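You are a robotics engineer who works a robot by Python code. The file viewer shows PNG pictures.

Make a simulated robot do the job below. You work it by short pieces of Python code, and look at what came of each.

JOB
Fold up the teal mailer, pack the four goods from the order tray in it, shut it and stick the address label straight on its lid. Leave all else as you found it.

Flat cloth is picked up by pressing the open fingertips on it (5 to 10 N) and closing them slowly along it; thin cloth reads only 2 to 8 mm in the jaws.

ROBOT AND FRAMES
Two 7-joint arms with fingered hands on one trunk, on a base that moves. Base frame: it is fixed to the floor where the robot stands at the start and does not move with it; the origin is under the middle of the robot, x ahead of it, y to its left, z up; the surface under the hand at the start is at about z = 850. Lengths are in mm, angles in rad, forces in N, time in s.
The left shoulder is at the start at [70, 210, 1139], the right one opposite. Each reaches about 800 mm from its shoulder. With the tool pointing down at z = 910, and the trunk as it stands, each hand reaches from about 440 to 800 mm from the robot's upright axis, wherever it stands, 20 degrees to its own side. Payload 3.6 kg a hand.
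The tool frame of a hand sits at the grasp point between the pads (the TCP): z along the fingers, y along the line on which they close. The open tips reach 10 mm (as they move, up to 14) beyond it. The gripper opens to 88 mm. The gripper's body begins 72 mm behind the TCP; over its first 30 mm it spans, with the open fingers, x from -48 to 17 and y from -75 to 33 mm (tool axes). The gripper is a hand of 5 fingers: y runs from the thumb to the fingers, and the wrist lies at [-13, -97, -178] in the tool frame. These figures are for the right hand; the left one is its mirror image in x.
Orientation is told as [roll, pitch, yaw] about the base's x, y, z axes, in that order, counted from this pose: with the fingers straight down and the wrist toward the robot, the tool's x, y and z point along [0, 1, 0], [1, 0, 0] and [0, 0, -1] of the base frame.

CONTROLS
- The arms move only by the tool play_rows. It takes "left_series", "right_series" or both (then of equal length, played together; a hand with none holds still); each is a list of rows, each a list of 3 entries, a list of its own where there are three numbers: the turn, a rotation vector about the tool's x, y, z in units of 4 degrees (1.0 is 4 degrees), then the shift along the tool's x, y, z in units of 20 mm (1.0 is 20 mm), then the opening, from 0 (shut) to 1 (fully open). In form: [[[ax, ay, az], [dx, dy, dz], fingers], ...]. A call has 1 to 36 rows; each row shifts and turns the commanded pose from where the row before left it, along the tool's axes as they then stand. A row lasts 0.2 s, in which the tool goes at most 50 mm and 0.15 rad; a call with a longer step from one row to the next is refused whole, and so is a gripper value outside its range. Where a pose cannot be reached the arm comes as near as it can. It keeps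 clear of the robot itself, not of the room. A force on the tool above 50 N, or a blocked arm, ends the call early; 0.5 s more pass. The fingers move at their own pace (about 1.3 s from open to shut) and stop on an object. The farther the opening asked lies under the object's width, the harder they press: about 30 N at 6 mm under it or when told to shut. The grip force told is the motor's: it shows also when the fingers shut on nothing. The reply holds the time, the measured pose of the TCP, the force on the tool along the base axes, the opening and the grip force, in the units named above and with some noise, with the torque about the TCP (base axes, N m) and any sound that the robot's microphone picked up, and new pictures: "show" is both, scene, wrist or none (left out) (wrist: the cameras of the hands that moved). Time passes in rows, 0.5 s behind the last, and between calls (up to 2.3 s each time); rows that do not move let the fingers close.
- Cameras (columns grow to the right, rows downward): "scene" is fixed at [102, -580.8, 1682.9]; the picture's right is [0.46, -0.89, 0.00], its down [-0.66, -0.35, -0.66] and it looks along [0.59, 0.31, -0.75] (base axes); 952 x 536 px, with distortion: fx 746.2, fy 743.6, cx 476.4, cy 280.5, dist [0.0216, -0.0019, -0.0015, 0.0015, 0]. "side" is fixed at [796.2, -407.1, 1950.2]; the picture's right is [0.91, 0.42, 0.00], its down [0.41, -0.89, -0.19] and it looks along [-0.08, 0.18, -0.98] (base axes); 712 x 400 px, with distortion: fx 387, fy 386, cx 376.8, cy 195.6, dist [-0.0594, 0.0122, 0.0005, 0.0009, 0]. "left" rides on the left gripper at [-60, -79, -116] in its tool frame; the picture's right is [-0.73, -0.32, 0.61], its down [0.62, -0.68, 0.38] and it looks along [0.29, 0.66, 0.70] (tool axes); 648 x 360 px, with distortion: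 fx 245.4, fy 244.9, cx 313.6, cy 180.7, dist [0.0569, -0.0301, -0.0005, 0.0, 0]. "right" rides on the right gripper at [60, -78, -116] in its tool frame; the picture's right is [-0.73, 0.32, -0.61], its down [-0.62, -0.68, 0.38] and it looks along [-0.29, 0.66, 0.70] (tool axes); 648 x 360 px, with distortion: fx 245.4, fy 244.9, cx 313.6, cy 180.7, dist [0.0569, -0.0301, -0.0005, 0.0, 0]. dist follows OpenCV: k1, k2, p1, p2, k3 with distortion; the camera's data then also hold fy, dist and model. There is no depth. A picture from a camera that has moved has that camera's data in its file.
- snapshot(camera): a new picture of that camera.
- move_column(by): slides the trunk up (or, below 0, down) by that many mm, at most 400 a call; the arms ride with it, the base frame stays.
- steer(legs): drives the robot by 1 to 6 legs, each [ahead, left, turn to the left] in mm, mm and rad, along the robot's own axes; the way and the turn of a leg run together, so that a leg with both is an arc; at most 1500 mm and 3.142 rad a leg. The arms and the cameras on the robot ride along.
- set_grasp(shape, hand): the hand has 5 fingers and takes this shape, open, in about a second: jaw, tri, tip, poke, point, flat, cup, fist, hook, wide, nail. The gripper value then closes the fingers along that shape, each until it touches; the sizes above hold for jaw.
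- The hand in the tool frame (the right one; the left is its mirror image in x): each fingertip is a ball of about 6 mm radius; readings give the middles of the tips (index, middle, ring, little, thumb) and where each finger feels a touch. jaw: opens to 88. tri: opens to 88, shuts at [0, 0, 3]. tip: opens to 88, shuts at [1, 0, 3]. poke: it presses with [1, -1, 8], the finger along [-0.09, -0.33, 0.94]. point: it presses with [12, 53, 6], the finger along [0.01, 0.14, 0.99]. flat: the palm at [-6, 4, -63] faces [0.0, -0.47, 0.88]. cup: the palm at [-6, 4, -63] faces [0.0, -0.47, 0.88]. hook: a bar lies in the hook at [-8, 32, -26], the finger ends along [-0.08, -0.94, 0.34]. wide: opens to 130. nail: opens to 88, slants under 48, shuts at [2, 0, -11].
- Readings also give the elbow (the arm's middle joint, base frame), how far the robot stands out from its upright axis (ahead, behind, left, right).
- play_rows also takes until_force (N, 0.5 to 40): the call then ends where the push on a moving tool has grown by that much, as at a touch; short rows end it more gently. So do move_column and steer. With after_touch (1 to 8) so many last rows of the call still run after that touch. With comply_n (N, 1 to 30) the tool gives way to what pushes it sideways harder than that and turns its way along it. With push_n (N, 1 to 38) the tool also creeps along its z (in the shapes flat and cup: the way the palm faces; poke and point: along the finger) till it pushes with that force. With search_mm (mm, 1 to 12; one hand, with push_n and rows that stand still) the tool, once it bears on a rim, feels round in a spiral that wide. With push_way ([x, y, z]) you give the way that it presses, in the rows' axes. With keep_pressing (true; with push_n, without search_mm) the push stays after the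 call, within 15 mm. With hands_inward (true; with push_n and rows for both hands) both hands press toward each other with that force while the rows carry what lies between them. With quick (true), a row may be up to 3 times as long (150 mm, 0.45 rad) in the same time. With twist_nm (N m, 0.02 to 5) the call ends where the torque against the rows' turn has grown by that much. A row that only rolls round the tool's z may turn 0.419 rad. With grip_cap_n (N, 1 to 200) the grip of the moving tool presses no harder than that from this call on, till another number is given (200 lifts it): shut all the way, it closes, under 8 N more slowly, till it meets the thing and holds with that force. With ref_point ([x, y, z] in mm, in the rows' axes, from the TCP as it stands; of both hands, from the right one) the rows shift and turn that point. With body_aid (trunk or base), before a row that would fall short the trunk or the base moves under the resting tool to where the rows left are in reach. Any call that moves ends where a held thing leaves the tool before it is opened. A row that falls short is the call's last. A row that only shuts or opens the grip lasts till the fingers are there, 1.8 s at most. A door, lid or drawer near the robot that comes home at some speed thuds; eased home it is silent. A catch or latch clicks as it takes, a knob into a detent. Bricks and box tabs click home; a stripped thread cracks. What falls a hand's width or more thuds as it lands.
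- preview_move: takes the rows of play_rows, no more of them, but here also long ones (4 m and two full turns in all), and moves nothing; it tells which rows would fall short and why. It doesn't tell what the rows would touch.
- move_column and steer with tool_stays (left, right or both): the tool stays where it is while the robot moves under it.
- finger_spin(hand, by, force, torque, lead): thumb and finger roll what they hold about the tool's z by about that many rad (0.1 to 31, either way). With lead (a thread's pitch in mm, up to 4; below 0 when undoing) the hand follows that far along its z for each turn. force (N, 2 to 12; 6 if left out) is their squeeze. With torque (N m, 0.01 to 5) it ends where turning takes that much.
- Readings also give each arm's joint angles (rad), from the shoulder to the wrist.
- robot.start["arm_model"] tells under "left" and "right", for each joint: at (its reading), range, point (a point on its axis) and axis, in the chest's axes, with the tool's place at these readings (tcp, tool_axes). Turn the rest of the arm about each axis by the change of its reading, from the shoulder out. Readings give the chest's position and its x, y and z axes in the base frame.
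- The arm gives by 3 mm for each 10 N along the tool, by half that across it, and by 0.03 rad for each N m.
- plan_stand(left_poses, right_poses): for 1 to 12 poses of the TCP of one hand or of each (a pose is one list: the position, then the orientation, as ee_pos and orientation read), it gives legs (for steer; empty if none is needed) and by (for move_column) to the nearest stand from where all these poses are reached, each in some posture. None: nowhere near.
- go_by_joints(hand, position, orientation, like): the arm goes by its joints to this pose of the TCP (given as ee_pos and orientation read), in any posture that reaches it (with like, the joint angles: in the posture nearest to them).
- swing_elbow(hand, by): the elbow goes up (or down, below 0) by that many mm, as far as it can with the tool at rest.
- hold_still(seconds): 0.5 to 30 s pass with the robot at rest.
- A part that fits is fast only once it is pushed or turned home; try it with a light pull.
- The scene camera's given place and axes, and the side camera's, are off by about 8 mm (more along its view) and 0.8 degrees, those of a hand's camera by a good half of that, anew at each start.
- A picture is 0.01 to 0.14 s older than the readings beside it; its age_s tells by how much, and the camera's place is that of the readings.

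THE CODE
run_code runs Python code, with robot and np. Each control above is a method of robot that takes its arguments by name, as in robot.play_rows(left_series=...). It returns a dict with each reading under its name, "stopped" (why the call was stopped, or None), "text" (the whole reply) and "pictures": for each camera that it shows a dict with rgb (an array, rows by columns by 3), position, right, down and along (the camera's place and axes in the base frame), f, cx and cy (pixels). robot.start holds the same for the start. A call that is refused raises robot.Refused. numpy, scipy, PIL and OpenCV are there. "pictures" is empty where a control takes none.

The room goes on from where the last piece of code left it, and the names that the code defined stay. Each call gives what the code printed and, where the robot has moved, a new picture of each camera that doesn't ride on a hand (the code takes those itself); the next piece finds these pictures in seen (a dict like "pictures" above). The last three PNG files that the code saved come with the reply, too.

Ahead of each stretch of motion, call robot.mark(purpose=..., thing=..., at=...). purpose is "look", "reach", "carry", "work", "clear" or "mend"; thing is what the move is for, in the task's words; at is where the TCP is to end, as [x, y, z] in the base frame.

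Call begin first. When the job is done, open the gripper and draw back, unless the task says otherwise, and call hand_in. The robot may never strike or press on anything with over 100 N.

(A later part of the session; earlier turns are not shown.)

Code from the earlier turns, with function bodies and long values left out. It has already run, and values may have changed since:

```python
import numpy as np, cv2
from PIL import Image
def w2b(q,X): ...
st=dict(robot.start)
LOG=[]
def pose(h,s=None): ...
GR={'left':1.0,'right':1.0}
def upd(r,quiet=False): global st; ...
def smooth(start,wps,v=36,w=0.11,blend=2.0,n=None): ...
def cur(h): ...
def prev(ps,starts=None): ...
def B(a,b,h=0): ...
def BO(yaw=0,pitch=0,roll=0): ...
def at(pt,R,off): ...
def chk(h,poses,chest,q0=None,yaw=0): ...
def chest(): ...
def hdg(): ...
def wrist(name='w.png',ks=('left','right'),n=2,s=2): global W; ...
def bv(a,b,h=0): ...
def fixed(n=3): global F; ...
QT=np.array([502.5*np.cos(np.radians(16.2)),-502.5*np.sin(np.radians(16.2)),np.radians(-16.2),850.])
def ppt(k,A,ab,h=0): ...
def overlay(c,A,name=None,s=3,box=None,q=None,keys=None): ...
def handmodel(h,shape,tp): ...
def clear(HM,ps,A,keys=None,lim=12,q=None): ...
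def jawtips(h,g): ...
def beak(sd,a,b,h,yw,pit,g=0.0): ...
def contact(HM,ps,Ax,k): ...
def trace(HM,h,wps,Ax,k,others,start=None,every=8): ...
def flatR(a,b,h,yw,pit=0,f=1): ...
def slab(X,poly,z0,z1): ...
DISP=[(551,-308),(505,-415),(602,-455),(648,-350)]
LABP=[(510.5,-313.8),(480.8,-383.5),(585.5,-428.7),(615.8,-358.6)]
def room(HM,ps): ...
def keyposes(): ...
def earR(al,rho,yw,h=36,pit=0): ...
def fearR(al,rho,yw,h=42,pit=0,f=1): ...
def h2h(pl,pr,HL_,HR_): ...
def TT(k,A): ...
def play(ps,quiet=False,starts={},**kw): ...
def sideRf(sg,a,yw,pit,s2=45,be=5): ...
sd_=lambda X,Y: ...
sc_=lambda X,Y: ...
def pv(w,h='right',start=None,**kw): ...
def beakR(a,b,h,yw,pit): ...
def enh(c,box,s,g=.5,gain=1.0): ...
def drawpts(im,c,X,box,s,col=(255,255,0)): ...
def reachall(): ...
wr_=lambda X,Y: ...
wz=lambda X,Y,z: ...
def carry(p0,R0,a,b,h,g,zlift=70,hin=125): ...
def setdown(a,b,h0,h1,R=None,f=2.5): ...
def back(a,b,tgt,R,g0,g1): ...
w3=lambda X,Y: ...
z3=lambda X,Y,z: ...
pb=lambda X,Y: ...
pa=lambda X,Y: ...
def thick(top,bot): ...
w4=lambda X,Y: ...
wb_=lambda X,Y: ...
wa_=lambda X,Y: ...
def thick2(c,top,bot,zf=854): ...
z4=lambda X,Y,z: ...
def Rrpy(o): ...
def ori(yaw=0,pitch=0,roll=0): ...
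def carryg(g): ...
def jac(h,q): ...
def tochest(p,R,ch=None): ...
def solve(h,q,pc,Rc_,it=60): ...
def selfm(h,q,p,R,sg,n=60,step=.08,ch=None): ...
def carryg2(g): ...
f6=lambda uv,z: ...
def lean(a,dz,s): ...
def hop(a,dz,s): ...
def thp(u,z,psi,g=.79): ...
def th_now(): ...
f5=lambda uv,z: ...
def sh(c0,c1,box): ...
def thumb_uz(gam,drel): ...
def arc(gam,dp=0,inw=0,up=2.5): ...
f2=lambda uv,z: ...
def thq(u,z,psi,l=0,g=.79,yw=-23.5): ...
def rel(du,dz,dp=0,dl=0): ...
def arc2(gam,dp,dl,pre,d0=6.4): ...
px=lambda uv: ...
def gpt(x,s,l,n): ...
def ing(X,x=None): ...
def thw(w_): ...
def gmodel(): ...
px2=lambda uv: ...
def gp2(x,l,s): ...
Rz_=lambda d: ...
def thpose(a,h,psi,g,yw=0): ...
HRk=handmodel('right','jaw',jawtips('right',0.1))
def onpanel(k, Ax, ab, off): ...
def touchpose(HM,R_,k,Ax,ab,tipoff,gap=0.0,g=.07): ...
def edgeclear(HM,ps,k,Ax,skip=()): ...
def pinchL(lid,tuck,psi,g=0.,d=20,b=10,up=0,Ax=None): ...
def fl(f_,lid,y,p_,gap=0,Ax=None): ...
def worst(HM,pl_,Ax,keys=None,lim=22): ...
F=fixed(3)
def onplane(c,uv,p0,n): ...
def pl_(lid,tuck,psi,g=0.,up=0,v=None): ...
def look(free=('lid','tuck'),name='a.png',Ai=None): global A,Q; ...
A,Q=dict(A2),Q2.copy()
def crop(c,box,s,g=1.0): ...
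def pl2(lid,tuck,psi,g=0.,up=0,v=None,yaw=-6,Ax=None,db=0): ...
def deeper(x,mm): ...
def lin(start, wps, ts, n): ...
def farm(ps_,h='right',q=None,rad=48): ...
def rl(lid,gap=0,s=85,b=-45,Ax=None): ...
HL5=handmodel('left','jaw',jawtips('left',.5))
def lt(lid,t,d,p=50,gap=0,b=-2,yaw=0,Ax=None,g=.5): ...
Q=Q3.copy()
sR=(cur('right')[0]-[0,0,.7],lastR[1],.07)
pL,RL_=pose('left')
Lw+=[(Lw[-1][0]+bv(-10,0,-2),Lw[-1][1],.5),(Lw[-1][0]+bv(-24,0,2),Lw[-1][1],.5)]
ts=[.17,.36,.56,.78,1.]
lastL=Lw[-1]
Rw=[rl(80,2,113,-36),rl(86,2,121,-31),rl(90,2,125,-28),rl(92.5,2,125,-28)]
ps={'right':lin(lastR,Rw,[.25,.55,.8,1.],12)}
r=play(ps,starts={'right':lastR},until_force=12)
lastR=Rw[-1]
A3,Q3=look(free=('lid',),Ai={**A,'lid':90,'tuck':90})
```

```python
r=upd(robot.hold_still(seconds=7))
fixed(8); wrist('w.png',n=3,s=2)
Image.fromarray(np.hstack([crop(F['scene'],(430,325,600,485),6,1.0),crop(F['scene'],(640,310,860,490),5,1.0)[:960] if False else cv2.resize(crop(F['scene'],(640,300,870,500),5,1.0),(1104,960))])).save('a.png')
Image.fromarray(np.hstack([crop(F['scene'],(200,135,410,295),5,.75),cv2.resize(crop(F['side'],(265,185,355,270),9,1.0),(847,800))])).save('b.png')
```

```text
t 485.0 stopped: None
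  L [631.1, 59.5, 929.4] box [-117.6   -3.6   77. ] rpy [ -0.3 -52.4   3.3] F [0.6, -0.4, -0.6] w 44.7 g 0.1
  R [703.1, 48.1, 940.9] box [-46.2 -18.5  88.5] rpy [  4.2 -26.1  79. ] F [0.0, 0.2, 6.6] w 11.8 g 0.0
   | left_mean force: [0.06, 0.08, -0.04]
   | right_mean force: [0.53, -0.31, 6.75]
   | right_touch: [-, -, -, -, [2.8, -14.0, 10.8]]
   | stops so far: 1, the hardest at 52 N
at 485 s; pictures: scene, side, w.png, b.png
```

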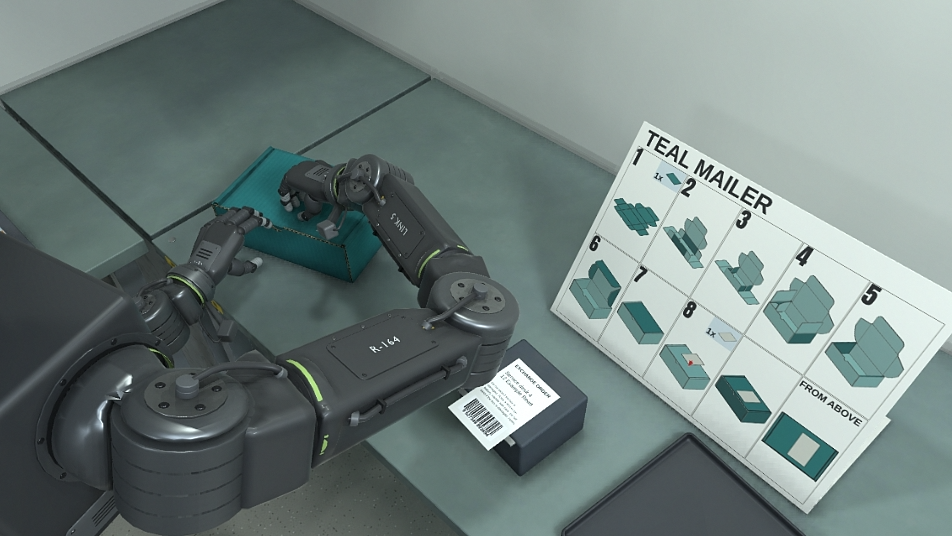

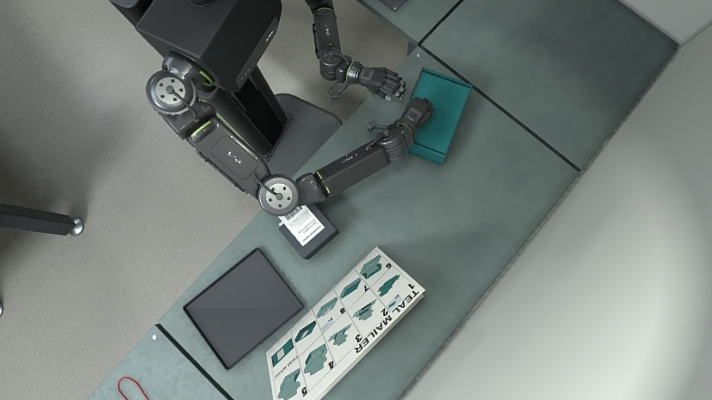

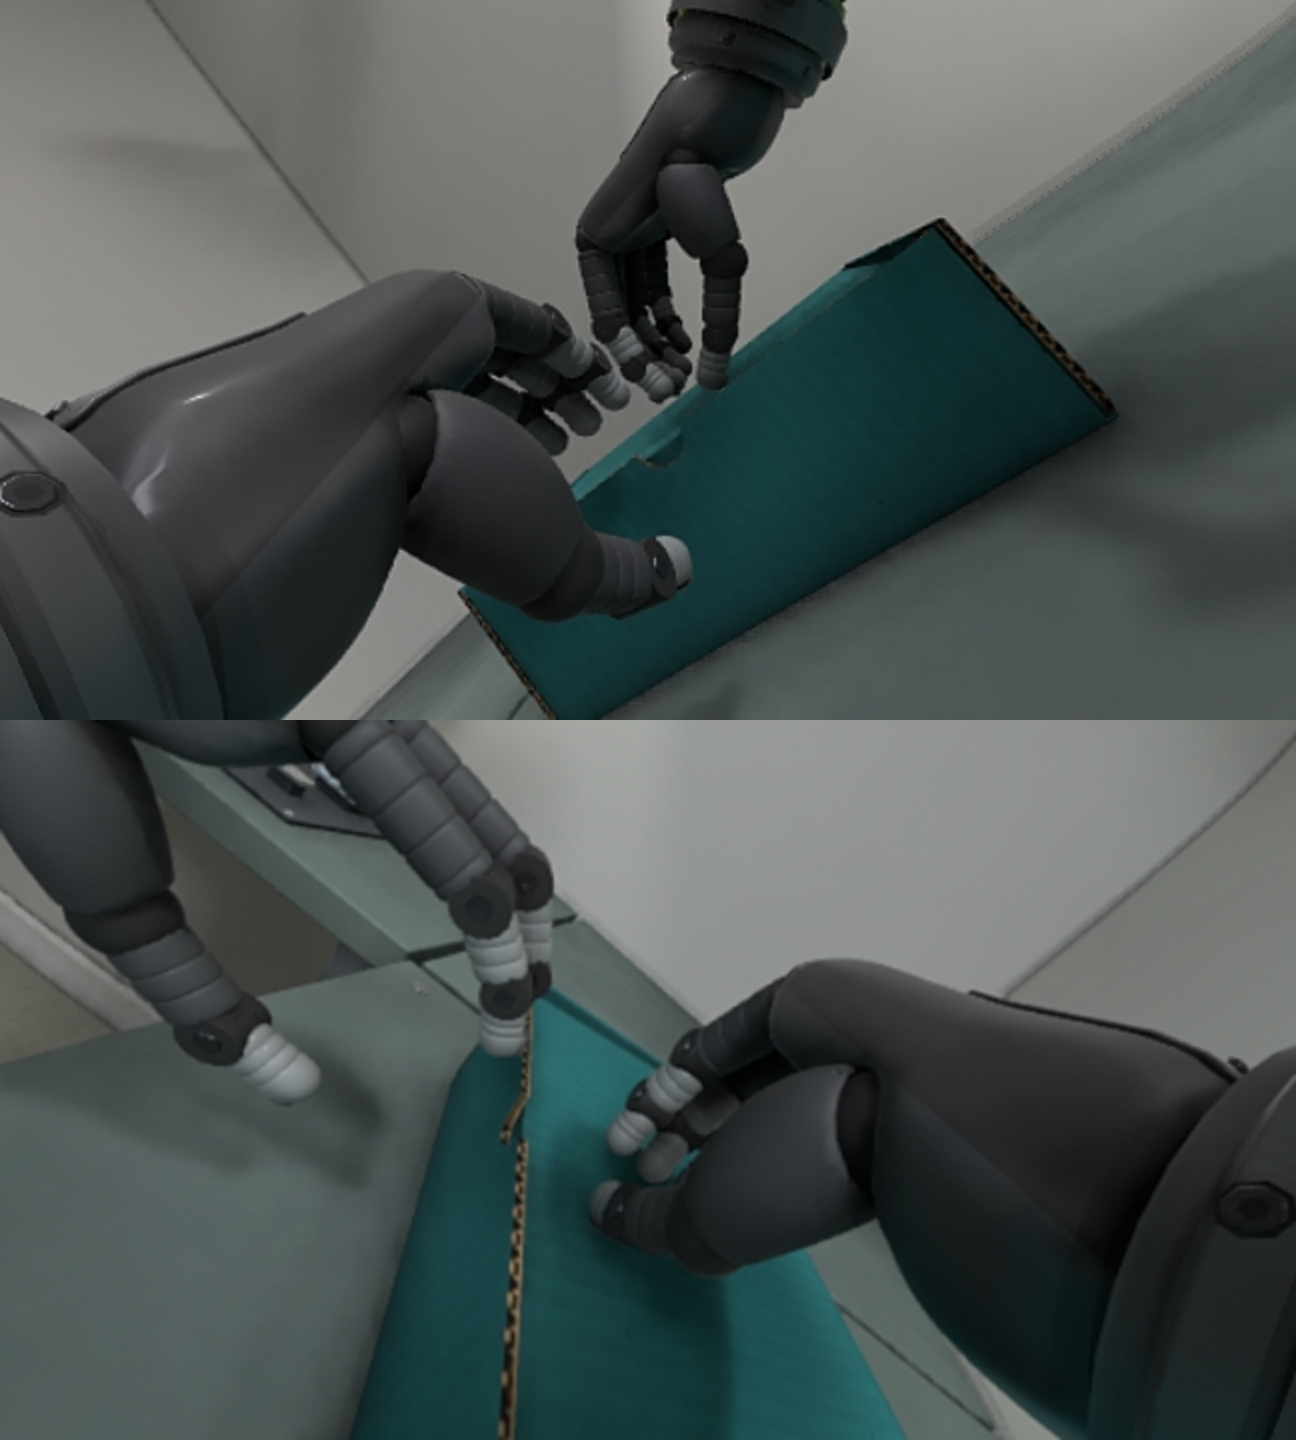

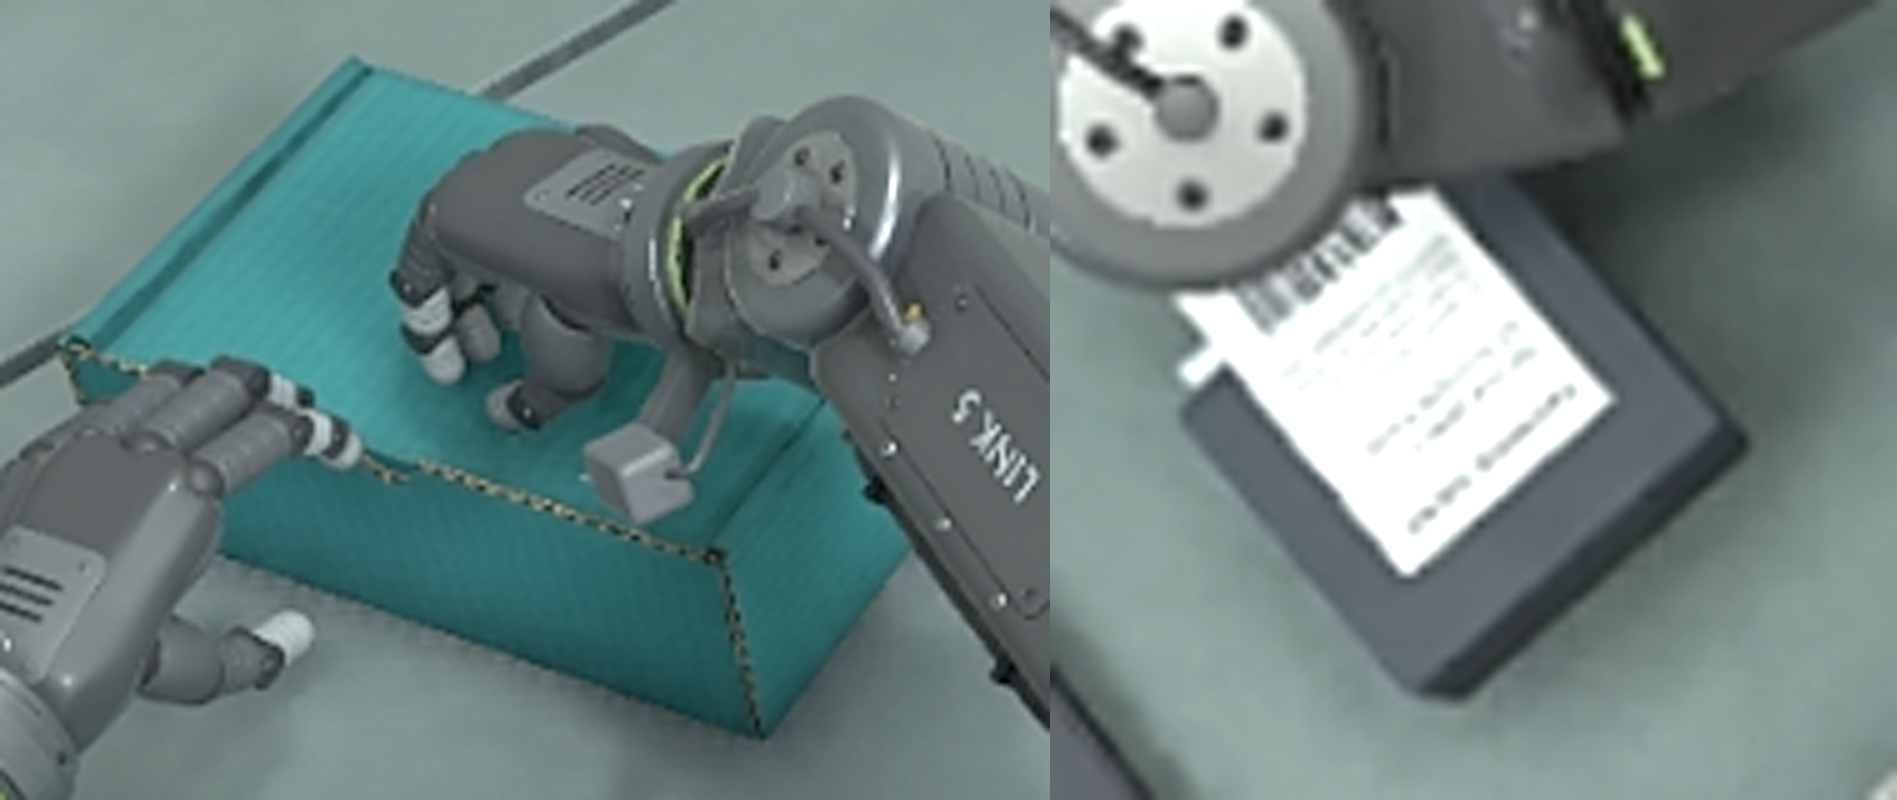

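```python
Image.fromarray(crop(F['scene'],(430,325,600,485),7,1.0)).save('a.png')
# rectify the card
src=np.float32([[643,122],[551,310],[810,513],[952,288]])
Hm=cv2.getPerspectiveTransform(np.float32([[645,121],[551,310],[809,513],[985,303]]),np.float32([[0,0],[0,1000],[1400,1000],[1400,0]]))
Image.fromarray(cv2.warpPerspective(F['scene']['rgb'],Hm,(1400,1000),flags=cv2.INTER_CUBIC)).save('b.png')
```

```text
at 485 s; pictures: a.png, b.png
```

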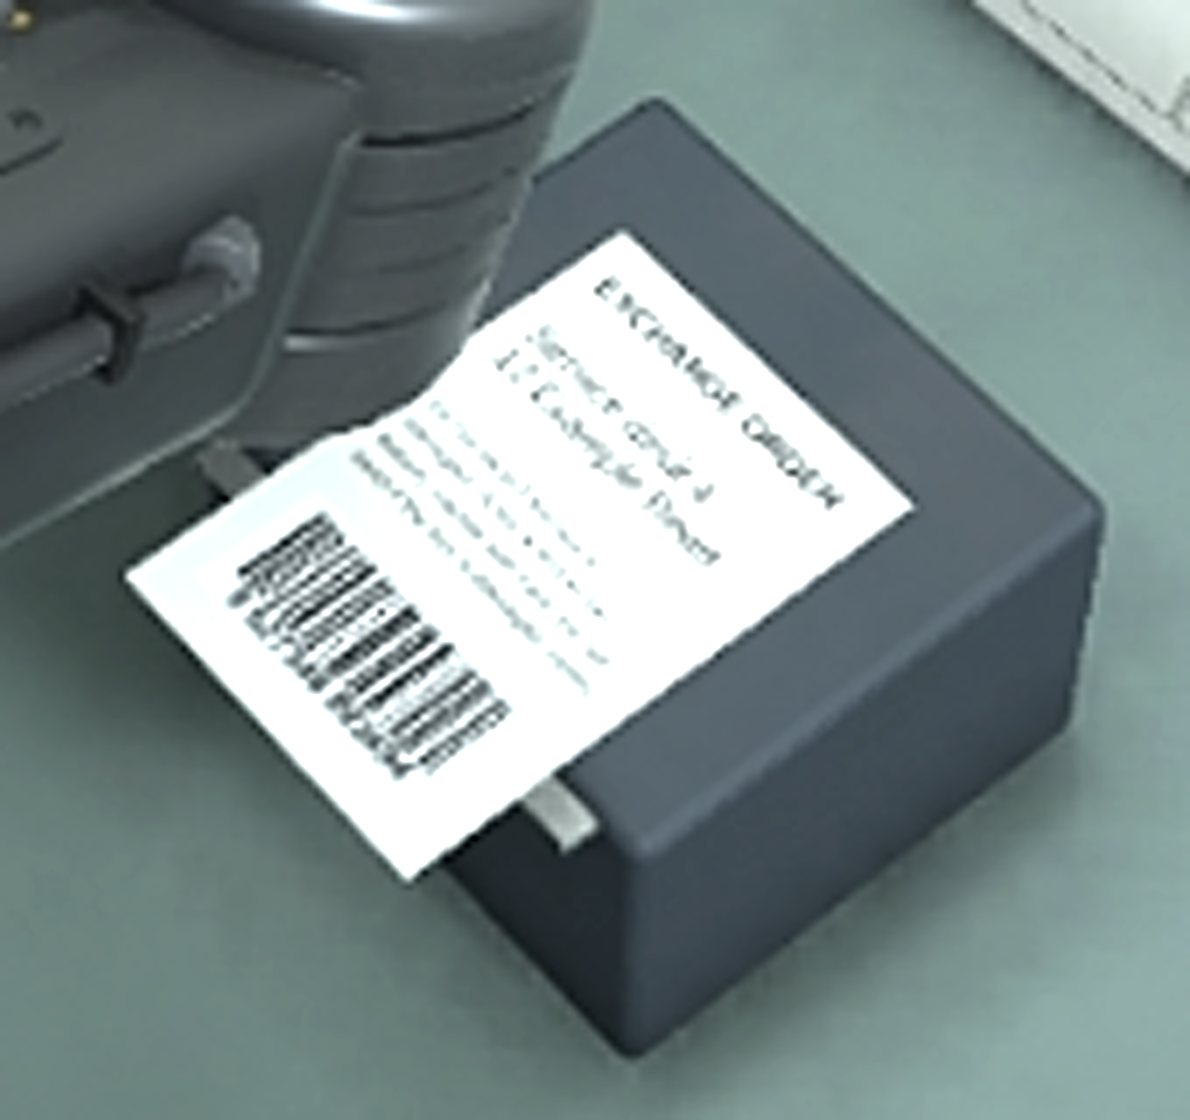

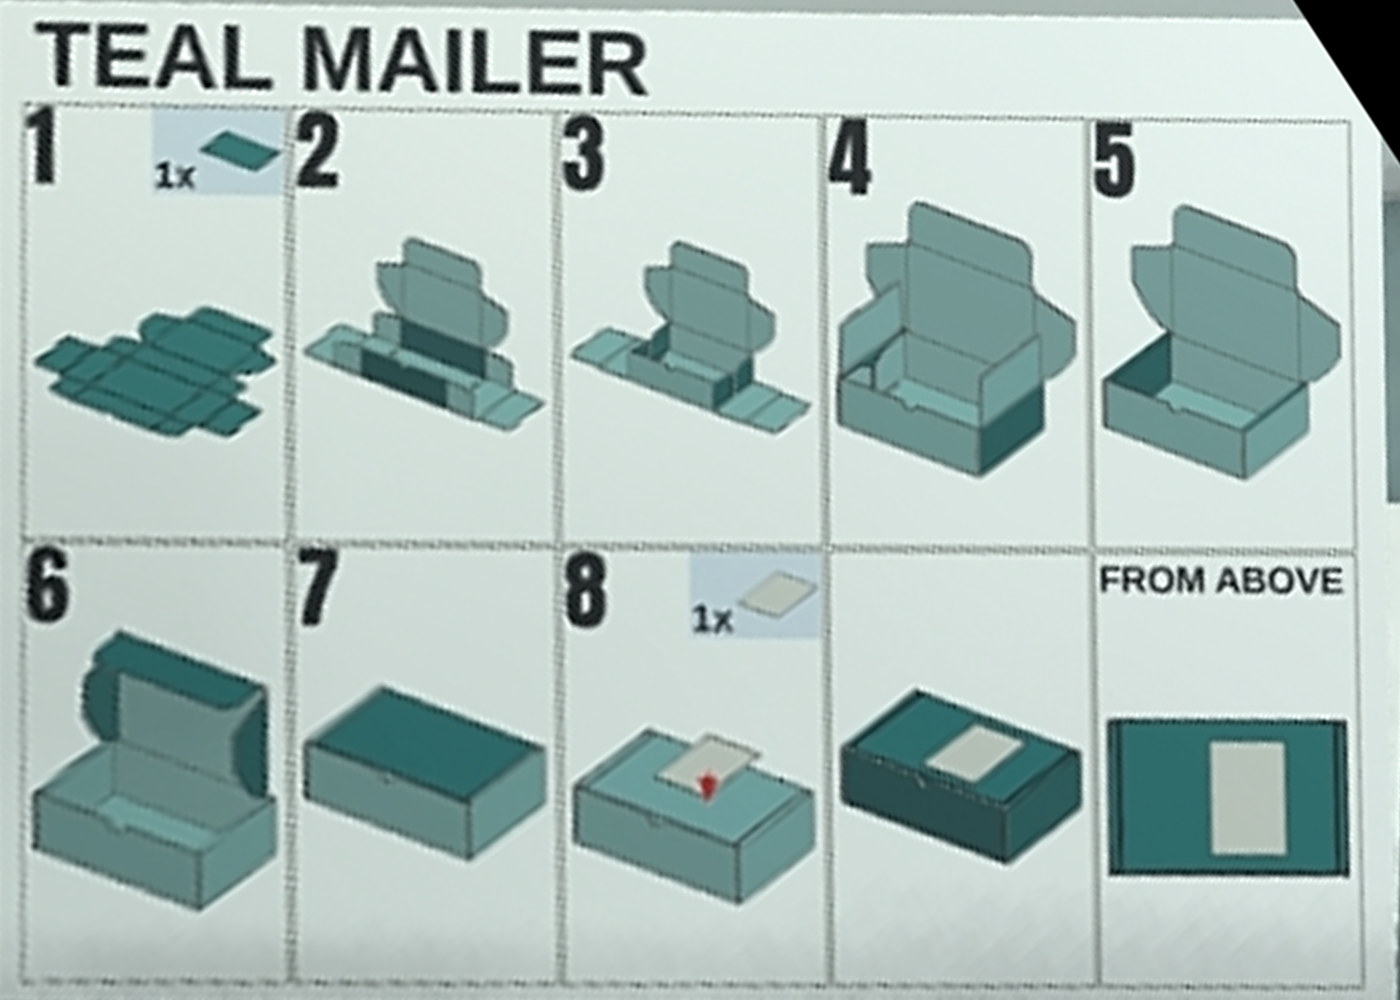

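```python
A.update(lid=91,tuck=90,flR=88,back=90)
for sh in ('tri','tip'):
    for l in LOG:
        for h in ('left','right'):
            if l.get(h+'_shape')==sh: print(sh,h,l[h+'_grip_width'],l[h+'_fingertips']); break
print('QT',QT)
def tabd(X):   # distance to the table slab
    a=w2b(QT,X)[:,0]; return np.hypot(np.maximum(-a,0),np.maximum(X[:,2]-850,0))
def room2(HM,x):
    X=x[0]+HM[0][:,:3]@x[1].T; r_=HM[0][:,3]; o={}
    for n,d in(('disp',slab(X,DISP,850,922)-r_),('label',slab(X,LABP,923,927)-r_),('table',tabd(X)-r_)):
        i=d.argmin(); o[n]=(str(HM[1][i]),int(round(d[i])))
    return o
HRo=handmodel('right','jaw',jawtips('right',.35)); HR1=handmodel('right','jaw',jawtips('right',1.)); HR0=handmodel('right','jaw',jawtips('right',0.))
LP=np.array(LABP); ul=(LP[2]+LP[3]-LP[0]-LP[1])/2; ul/=np.linalg.norm(ul); yl=np.degrees(np.arctan2(ul[1],ul[0])); ul=np.r_[ul,0]
pin=np.r_[(LP[0]+LP[1])/2,925]+ul*13; print('label yaw',yl,'pinch',pin)
for p_ in (70,80,90):
    R_=ori(yl,p_); g_=(at(pin,R_,[0,0,3]),R_,.35); pre=(g_[0]-ul*45,R_,.35)
    print(p_,'grasp',room2(HRo,g_),'pre',room2(HR1,pre))
    print('    ',farm([pre,g_])[0])
for p_ in (66,72,78):
    x=(B(-42,-20,106),BO(0,p_),0.); print('place',p_,room2(HR0,x),clear(HR0,x,A,lim=15),farm([x])[0])
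```

```text
tri right 80.8 [[6.0, 49.5, 2.3], [-7.8, 44.6, 4.5], [-21.1, -5.6, -46.0], [-31.2, -7.1, -51.9], [0.3, -49.9, 0.8]]
tri right 83.2 [[6.0, 49.5, 2.3], [-7.2, 49.9, 4.4], [-21.1, -5.6, -46.0], [-31.2, -7.1, -51.9], [0.3, -49.9, 0.8]]
tri right 81.5 [[7.0, 47.3, 3.1], [-7.8, 46.0, 2.6], [-21.0, -6.2, -48.0], [-29.5, -6.4, -54.3], [-0.9, -48.8, 0.9]]
tri right 82.4 [[7.0, 47.3, 3.1], [-7.8, 46.0, 2.6], [-21.0, -6.2, -48.0], [-29.5, -6.4, -54.3], [-0.8, -49.8, 1.9]]
tri right 78.3 [[7.0, 42.0, 4.6], [-7.7, 42.7, 3.3], [-20.7, -5.8, -47.6], [-29.9, -6.9, -53.9], [-0.1, -42.9, 2.8]]
tri right 81.5 [[8.0, 49.2, 3.0], [-7.4, 50.0, 4.1], [-20.5, -6.3, -47.3], [-30.9, -7.1, -52.1], [0.3, -49.2, 1.2]]
tri right 79.3 [[6.6, 47.0, 3.0], [-7.2, 47.5, 2.2], [-21.2, -5.3, -49.8], [-30.5, -6.7, -52.8], [0.4, -48.6, 2.2]]
tri right 78.6 [[6.6, 45.0, 3.3], [-7.0, 44.3, 3.4], [-21.1, -5.3, -47.1], [-29.9, -6.9, -52.3], [0.0, -45.0, 3.1]]
QT [ 482.548 -140.193   -0.283  850.   ]
label yaw -23.198590513648185 pinch [ 507.599 -353.771  925.   ]
70 grasp {'disp': ('middle', 21), 'label': ('index', 12), 'table': ('flange', 43)} pre {'disp': ('middle', 64), 'label': ('index', 41), 'table': ('thumb', 22)}
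     [([9.0, -315.0, 1010.0], 222, 188, 0.2, 0), ([49.0, -363.0, 989.0], 177, 144, 0.31, 0)]
80 grasp {'disp': ('thumb', 20), 'label': ('index', 13), 'table': ('flange', 24)} pre {'disp': ('thumb', 70), 'label': ('index', 46), 'table': ('thumb', 20)}
     [([34.0, -349.0, 996.0], 213, 187, 0.29, 0), ([76.0, -388.0, 981.0], 168, 144, 0.29, 0)]
90 grasp {'disp': ('thumb', 16), 'label': ('index', 13), 'table': ('flange', 8)} pre {'disp': ('thumb', 61), 'label': ('index', 51), 'table': ('thumb', 16)}
     [([67.0, -376.0, 981.0], 200, 185, 0.07, 0), ([94.0, -383.0, 966.0], 155, 145, 0.14, 0)]
place 66 {'disp': ('wrist', 275), 'label': ('wrist', 278), 'table': ('wrist', 35)} {'front': ('thumb', 9.8), 'lid': ('thumb', 12.0), 'tuck': ('thumb', 12.0)} [([397.0, -247.0, 944.0], 119, 84, 0.24, 0)]
place 72 {'disp': ('wrist', 275), 'label': ('wrist', 278), 'table': ('wrist', 14)} {'front': ('thumb', 5.6), 'lid': ('thumb', 8.3), 'tuck': ('thumb', 8.3)} [([394.0, -244.0, 942.0], 123, 89, 0.24, 0)]
place 78 {'disp': ('wrist', 274), 'label': ('wrist', 279), 'table': ('wrist', -7)} {'front': ('thumb', 1.3), 'lid': ('thumb', 4.3), 'tuck': ('thumb', 4.3)} [([391.0, -238.0, 941.0], 127, 94, 0.22, 0)]
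at 485 s; pictures: none, as the robot has not moved
```

```python
PP=76
Rg=ori(yl,PP); gr=(at(pin,Rg,[0,0,3]),Rg,.35); pre=(gr[0]-ul*48+[0,0,6],Rg,.07)
sR=(lastR[0],lastR[1],.07)
Rw=[(lastR[0]+[0,-3,30],lastR[1],.07,14),(np.array([660,-60,1020.]),ori(58,36),.07),(np.array([545,-215,1025.]),ori(20,54),.07),(np.array([468,-305,985.]),ori(-12,70),.07),pre]
HLb=handmodel('left','jaw',jawtips('left',.1))
RLp=BO(-62,26)
wait=(B(15,105,135),RLp,.1)
Lw=[(lastL[0]+bv(-8,10,12),lastL[1],.5,10),(B(-105,60,140),BO(-18,44),.35),wait]
pR_=smooth(sR,Rw,v=34,w=.11); pL_=smooth(lastL,Lw,v=22,w=.08,n=len(pR_))
print(len(pR_))
ps={'left':pL_,'right':pR_}
r=prev(ps,{'left':lastL,'right':sR})
print(min(h2h(a_,b_,HL5,HRk) for a_,b_ in zip(pL_,pR_)), worst(HL5,pL_,A,lim=30), worst(HRk,pR_[2:],A,lim=30))
o,qq=farm(pR_)
for x,oo in zip(pR_,o): print(x[0].round(0),oo,room2(HRk,x))
print(chk('left',Lw+[(B(47,-20,88),RLp,.1),(B(-47,-20,88),RLp,.1)],chest(),yaw=hdg()))
```

```text
23
preview: right hand would fall short: row 12, 13, 14, 15, 16, 17, 18 (row 12: joint 4 at its end (1 is at the shoulder); short by 18.0 mm and 0.07 rad; another posture of the arm reaches the last pose; with body_aid the robot looks for a place from which the rows are in reach)
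left fingertips at the last pose, as now bent (base frame): [[765.0, 149.0, 996.0], [777.0, 157.0, 996.0], [789.0, 165.0, 999.0], [797.0, 174.0, 1008.0], [743.0, 197.0, 971.0]]
right fingertips at the last pose, as now bent (base frame): [[471.0, -334.0, 941.0], [465.0, -347.0, 941.0], [457.0, -359.0, 942.0], [444.0, -367.0, 946.0], [463.0, -336.0, 920.0]]
36 {'front': ('middle', 25.3, 0), 'lid': ('middle', 29.1, 0), 'tuck': ('middle', 29.1, 0)} {'lid': ('thumb', 25.7, 0)}
[702.  47. 942.] ([513.0, -345.0, 1099.0], 120, 118, 0.74, 0) {'disp': ('wrist', 207), 'label': ('wrist', 223), 'table': ('thumb', 79)}
[702.  46. 952.] ([517.0, -348.0, 1113.0], 132, 130, 0.74, 0) {'disp': ('wrist', 212), 'label': ('wrist', 227), 'table': ('thumb', 89)}
[701.  40. 966.] ([519.0, -359.0, 1131.0], 147, 146, 0.73, 0) {'disp': ('wrist', 212), 'label': ('wrist', 227), 'table': ('thumb', 103)}
[694.  24. 979.] ([515.0, -383.0, 1158.0], 161, 161, 0.7, 0) {'disp': ('wrist', 199), 'label': ('wrist', 212), 'table': ('thumb', 115)}
[684.  -1. 991.] ([506.0, -410.0, 1193.0], 169, 172, 0.67, 0) {'disp': ('wrist', 178), 'label': ('wrist', 189), 'table': ('thumb', 127)}
[ 673.  -27. 1004.] ([490.0, -435.0, 1214.0], 166, 170, 0.56, 0) {'disp': ('wrist', 160), 'label': ('wrist', 169), 'table': ('thumb', 140)}
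[ 662.  -52. 1014.] ([469.0, -462.0, 1213.0], 157, 160, 0.46, 0) {'disp': ('wrist', 146), 'label': ('wrist', 153), 'table': ('thumb', 150)}
[ 648.  -76. 1020.] ([442.0, -489.0, 1195.0], 146, 145, 0.33, 0) {'disp': ('wrist', 134), 'label': ('wrist', 136), 'table': ('thumb', 155)}
[ 631.  -99. 1021.] ([410.0, -511.0, 1170.0], 137, 130, 0.22, 0) {'disp': ('wrist', 126), 'label': ('wrist', 120), 'table': ('thumb', 156)}
[ 614. -121. 1022.] ([377.0, -526.0, 1150.0], 136, 122, 0.11, 0) {'disp': ('wrist', 124), 'label': ('wrist', 110), 'table': ('thumb', 157)}
[ 598. -144. 1023.] ([346.0, -538.0, 1139.0], 141, 119, 0.03, 0) {'disp': ('wrist', 129), 'label': ('wrist', 108), 'table': ('thumb', 157)}
[ 581. -167. 1023.] ([207.0, -456.0, 974.0], 149, 123, 0.0, 9) {'disp': ('flange', 129), 'label': ('wrist', 112), 'table': ('thumb', 157)}
[ 564. -190. 1024.] ([163.0, -445.0, 975.0], 159, 131, 0.0, 20) {'disp': ('thenar', 132), 'label': ('flange', 111), 'table': ('wrist', 156)}
[ 548. -211. 1023.] ([116.0, -418.0, 975.0], 170, 140, 0.0, 27) {'disp': ('thumb', 123), 'label': ('flange', 113), 'table': ('wrist', 153)}
[ 533. -229. 1019.] ([75.0, -381.0, 977.0], 180, 148, 0.0, 27) {'disp': ('thumb', 112), 'label': ('thenar', 104), 'table': ('wrist', 148)}
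[ 520. -244. 1012.] ([43.0, -341.0, 985.0], 189, 156, 0.0, 23) {'disp': ('thumb', 101), 'label': ('thumb', 92), 'table': ('flange', 142)}
[ 507. -260. 1005.] ([19.0, -306.0, 997.0], 199, 165, 0.0, 16) {'disp': ('thumb', 93), 'label': ('thumb', 80), 'table': ('thenar', 134)}
[ 494. -275.  998.] ([3.0, -274.0, 1010.0], 208, 174, 0.0, 8) {'disp': ('thumb', 88), 'label': ('thumb', 68), 'table': ('thenar', 124)}
[ 480. -291.  991.] ([-7.0, -247.0, 1022.0], 217, 182, 0.01, 0) {'disp': ('thumb', 88), 'label': ('thumb', 60), 'table': ('thenar', 115)}
[ 470. -306.  979.] ([-7.0, -230.0, 1024.0], 222, 187, 0.08, 0) {'disp': ('thumb', 83), 'label': ('thumb', 52), 'table': ('thenar', 101)}
[ 464. -320.  957.] ([-0.0, -227.0, 1016.0], 223, 188, 0.16, 0) {'disp': ('thumb', 74), 'label': ('thumb', 39), 'table': ('thenar', 78)}
[ 462. -330.  939.] ([7.0, -235.0, 1006.0], 221, 189, 0.2, 0) {'disp': ('middle', 66), 'label': ('middle', 33), 'table': ('thenar', 57)}
[ 461. -334.  932.] ([10.0, -248.0, 1002.0], 220, 189, 0.22, 0) {'disp': ('middle', 64), 'label': ('middle', 29), 'table': ('thenar', 50)}
0.25 0.07 0.32 0.53 0.49
at 485 s; pictures: scene, side
```

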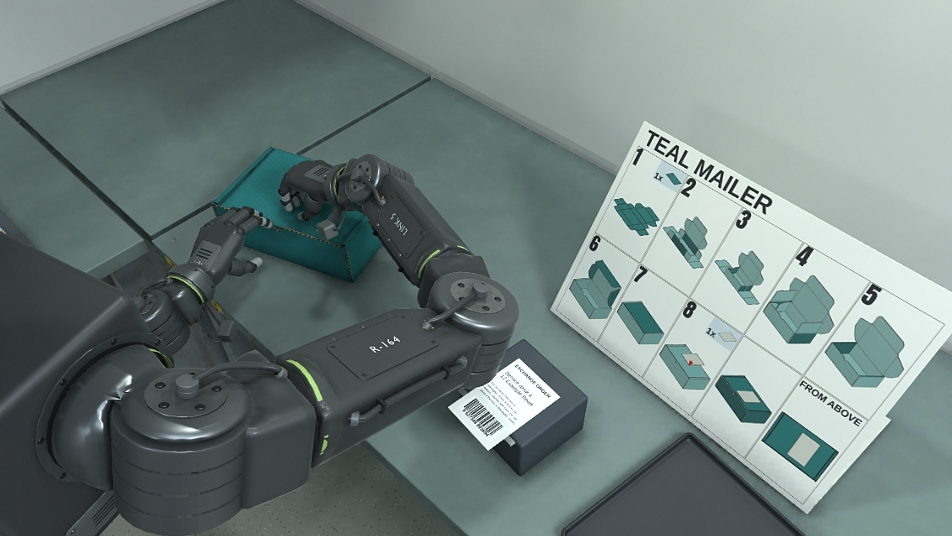

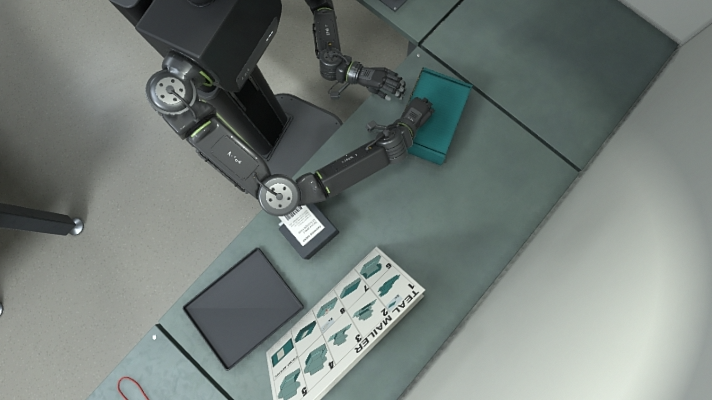

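```python
Rw=[(lastR[0]+[0,-3,28],lastR[1],.07,14),(np.array([655,-35,990.]),ori(52,43),.07),(np.array([565,-150,962.]),ori(18,65),.07),(np.array([482,-262,945.]),ori(-9,76),.07),pre]
Lw=[(lastL[0]+bv(-6,12,12),lastL[1],.5,10),(B(-75,85,132),BO(-22,46),.35),wait]
pR_=smooth(sR,Rw,v=34,w=.11); pL_=smooth(lastL,Lw,v=22,w=.08,n=len(pR_))
print(len(pR_))
ps={'left':pL_,'right':pR_}
r=prev(ps,{'left':lastL,'right':sR})
print(min(h2h(a_,b_,HL5,HRk) for a_,b_ in zip(pL_,pR_)), worst(HL5,pL_,A,lim=30), worst(HRk,pR_[2:],A,lim=30))
o,qq=farm(pR_)
for x,oo in zip(pR_,o): print(x[0].round(0),oo,room2(HRk,x))
print(chk('left',pL_[::2],chest(),yaw=hdg()))
```

```text
23
preview: every row is in reach
left fingertips at the last pose, as now bent (base frame): [[766.0, 149.0, 997.0], [777.0, 157.0, 996.0], [789.0, 165.0, 999.0], [797.0, 174.0, 1008.0], [744.0, 197.0, 971.0]]
right fingertips at the last pose, as now bent (base frame): [[470.0, -334.0, 941.0], [465.0, -347.0, 941.0], [457.0, -359.0, 942.0], [443.0, -367.0, 946.0], [463.0, -336.0, 920.0]]
36 {'front': ('middle', 25.1, 0), 'lid': ('middle', 28.9, 0), 'tuck': ('middle', 28.9, 0)} {'lid': ('thumb', 23.6, 0)}
[702.  47. 942.] ([513.0, -345.0, 1099.0], 120, 118, 0.74, 0) {'disp': ('wrist', 207), 'label': ('wrist', 223), 'table': ('thumb', 79)}
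[702.  46. 952.] ([517.0, -349.0, 1113.0], 132, 130, 0.74, 0) {'disp': ('wrist', 212), 'label': ('wrist', 227), 'table': ('thumb', 89)}
[700.  41. 964.] ([519.0, -359.0, 1130.0], 145, 144, 0.73, 0) {'disp': ('wrist', 210), 'label': ('wrist', 225), 'table': ('thumb', 100)}
[694.  30. 971.] ([516.0, -379.0, 1150.0], 153, 153, 0.72, 0) {'disp': ('wrist', 195), 'label': ('wrist', 209), 'table': ('thumb', 107)}
[685.  16. 975.] ([510.0, -398.0, 1172.0], 154, 156, 0.7, 0) {'disp': ('wrist', 172), 'label': ('wrist', 186), 'table': ('thumb', 111)}
[677.   1. 979.] ([500.0, -417.0, 1177.0], 144, 147, 0.64, 0) {'disp': ('wrist', 151), 'label': ('wrist', 164), 'table': ('thumb', 115)}
[668. -13. 984.] ([485.0, -437.0, 1164.0], 130, 132, 0.56, 0) {'disp': ('wrist', 133), 'label': ('wrist', 144), 'table': ('thumb', 119)}
[659. -28. 987.] ([465.0, -455.0, 1140.0], 116, 113, 0.46, 0) {'disp': ('wrist', 118), 'label': ('wrist', 125), 'table': ('thumb', 122)}
[648. -44. 987.] ([441.0, -470.0, 1113.0], 104, 94, 0.38, 0) {'disp': ('wrist', 106), 'label': ('wrist', 106), 'table': ('thumb', 121)}
[634. -62. 984.] ([413.0, -481.0, 1086.0], 96, 79, 0.3, 0) {'disp': ('wrist', 96), 'label': ('wrist', 89), 'table': ('thumb', 117)}
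[620. -79. 979.] ([384.0, -488.0, 1065.0], 97, 72, 0.25, 0) {'disp': ('wrist', 93), 'label': ('wrist', 78), 'table': ('wrist', 105)}
[606. -97. 975.] ([357.0, -493.0, 1048.0], 104, 74, 0.21, 0) {'disp': ('wrist', 98), 'label': ('wrist', 75), 'table': ('wrist', 89)}
[ 593. -115.  971.] ([331.0, -495.0, 1035.0], 116, 83, 0.19, 0) {'disp': ('wrist', 107), 'label': ('wrist', 80), 'table': ('wrist', 77)}
[ 579. -132.  966.] ([306.0, -495.0, 1024.0], 129, 95, 0.19, 0) {'disp': ('flange', 110), 'label': ('wrist', 89), 'table': ('wrist', 69)}
[ 564. -152.  962.] ([277.0, -494.0, 1014.0], 146, 111, 0.2, 0) {'disp': ('flange', 115), 'label': ('flange', 92), 'table': ('wrist', 68)}
[ 547. -174.  958.] ([244.0, -491.0, 1008.0], 165, 130, 0.2, 0) {'disp': ('little', 105), 'label': ('flange', 96), 'table': ('flange', 70)}
[ 530. -198.  955.] ([205.0, -485.0, 1003.0], 182, 147, 0.22, 0) {'disp': ('little', 85), 'label': ('little', 87), 'table': ('flange', 69)}
[ 512. -221.  951.] ([165.0, -474.0, 1001.0], 198, 163, 0.24, 0) {'disp': ('little', 75), 'label': ('little', 63), 'table': ('thenar', 71)}
[ 495. -245.  947.] ([127.0, -458.0, 1002.0], 211, 177, 0.25, 0) {'disp': ('ring', 71), 'label': ('little', 49), 'table': ('thenar', 65)}
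[ 481. -272.  943.] ([96.0, -441.0, 1005.0], 219, 187, 0.22, 0) {'disp': ('middle', 72), 'label': ('ring', 39), 'table': ('thenar', 61)}
[ 470. -302.  938.] ([71.0, -423.0, 1009.0], 222, 190, 0.21, 0) {'disp': ('middle', 68), 'label': ('middle', 35), 'table': ('thenar', 55)}
[ 463. -325.  933.] ([56.0, -408.0, 1011.0], 221, 190, 0.21, 0) {'disp': ('middle', 65), 'label': ('middle', 31), 'table': ('thenar', 51)}
[ 461. -334.  932.] ([50.0, -401.0, 1011.0], 220, 189, 0.22, 0) {'disp': ('middle', 64), 'label': ('middle', 29), 'table': ('thenar', 50)}
0.30 0.25 0.19 0.17 0.20 0.27 0.36 0.47 0.60 0.39 0.48 0.63
at 485 s; pictures: scene, side
```

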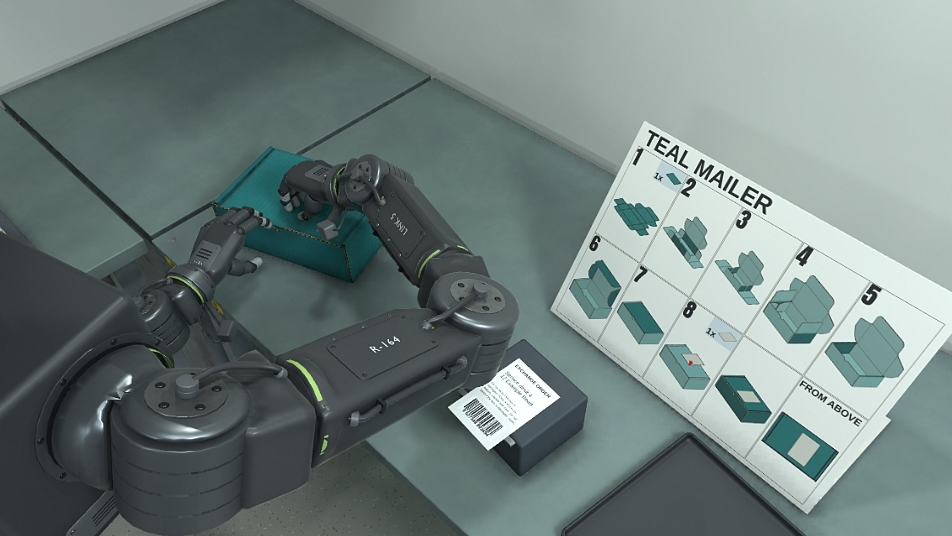

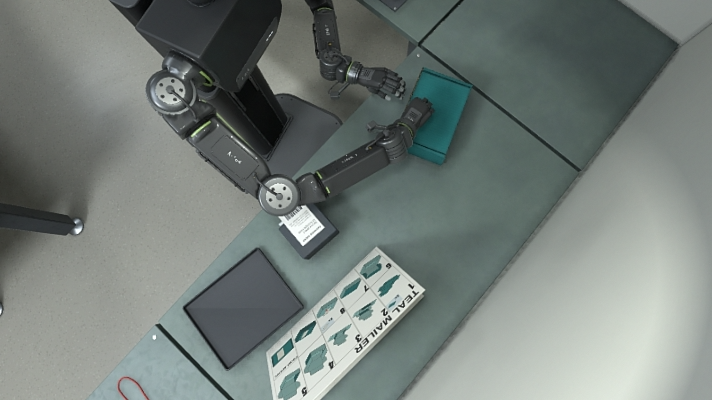

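```python
robot.mark(purpose='reach',thing='address label',at=pre[0].round().tolist())
r=play(ps,starts={'left':lastL,'right':sR})
lastL=wait; lastR=pre
if not r['stopped']:
    r=upd(robot.set_grasp(shape='tri',hand='right')); GR['right']=1.
print(st['right_elbow'],st['right_joint angles'],st['right_fingertips'])
fixed(6); wrist('w.png',n=3,s=2)
Image.fromarray(np.hstack([crop(F['scene'],(200,135,410,295),5,.75),cv2.resize(crop(F['side'],(255,175,355,270),9,1.0),(842,800))])).save('b.png')
```

```text
t 490.9 stopped: None
  L [756.3, 174.6, 987.2] box [ 13.1 105.2 134.8] rpy [ -0.5 -26.  -59.1] F [0.6, 0.0, -0.1] w 8.1 g 0.0
  R [465.3, -337.3, 930.6] box [-302.8 -391.7   78.2] rpy [ -0.7 -76.2 -22.1] F [-0.1, 0.2, 0.2] w 11.1 g 0.1
   | left joints allow a turn about the tool's z of: [1.222, -3.665]
   | right joints allow a turn about the tool's z of: [1.396, -1.222]
   | stops so far: 1, the hardest at 52 N
t 491.8 stopped: None
  L [756.1, 174.7, 987.2] box [ 13.  105.3 134.8] rpy [ -0.5 -26.  -59.1] F [-0.3, -0.8, -1.2] w 8.1 g 0.1
  R [465.3, -337.3, 930.6] box [-302.8 -391.7   78.2] rpy [ -0.7 -76.2 -22.1] F [-0.6, 0.1, 0.3] w 80.3 g 0.1
   | stops so far: 1, the hardest at 52 N
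[21.5, -336.8, 1004.9] [-0.915, 0.288, -0.126, 2.171, -2.332, -0.981, 2.384] [[7.0, 49.0, 2.2], [-7.0, 47.0, 3.1], [-21.4, -6.6, -43.6], [-30.5, -7.3, -49.5], [1.0, -49.6, 2.5]]
at 501 s; pictures: scene, side, w.png, b.png
```

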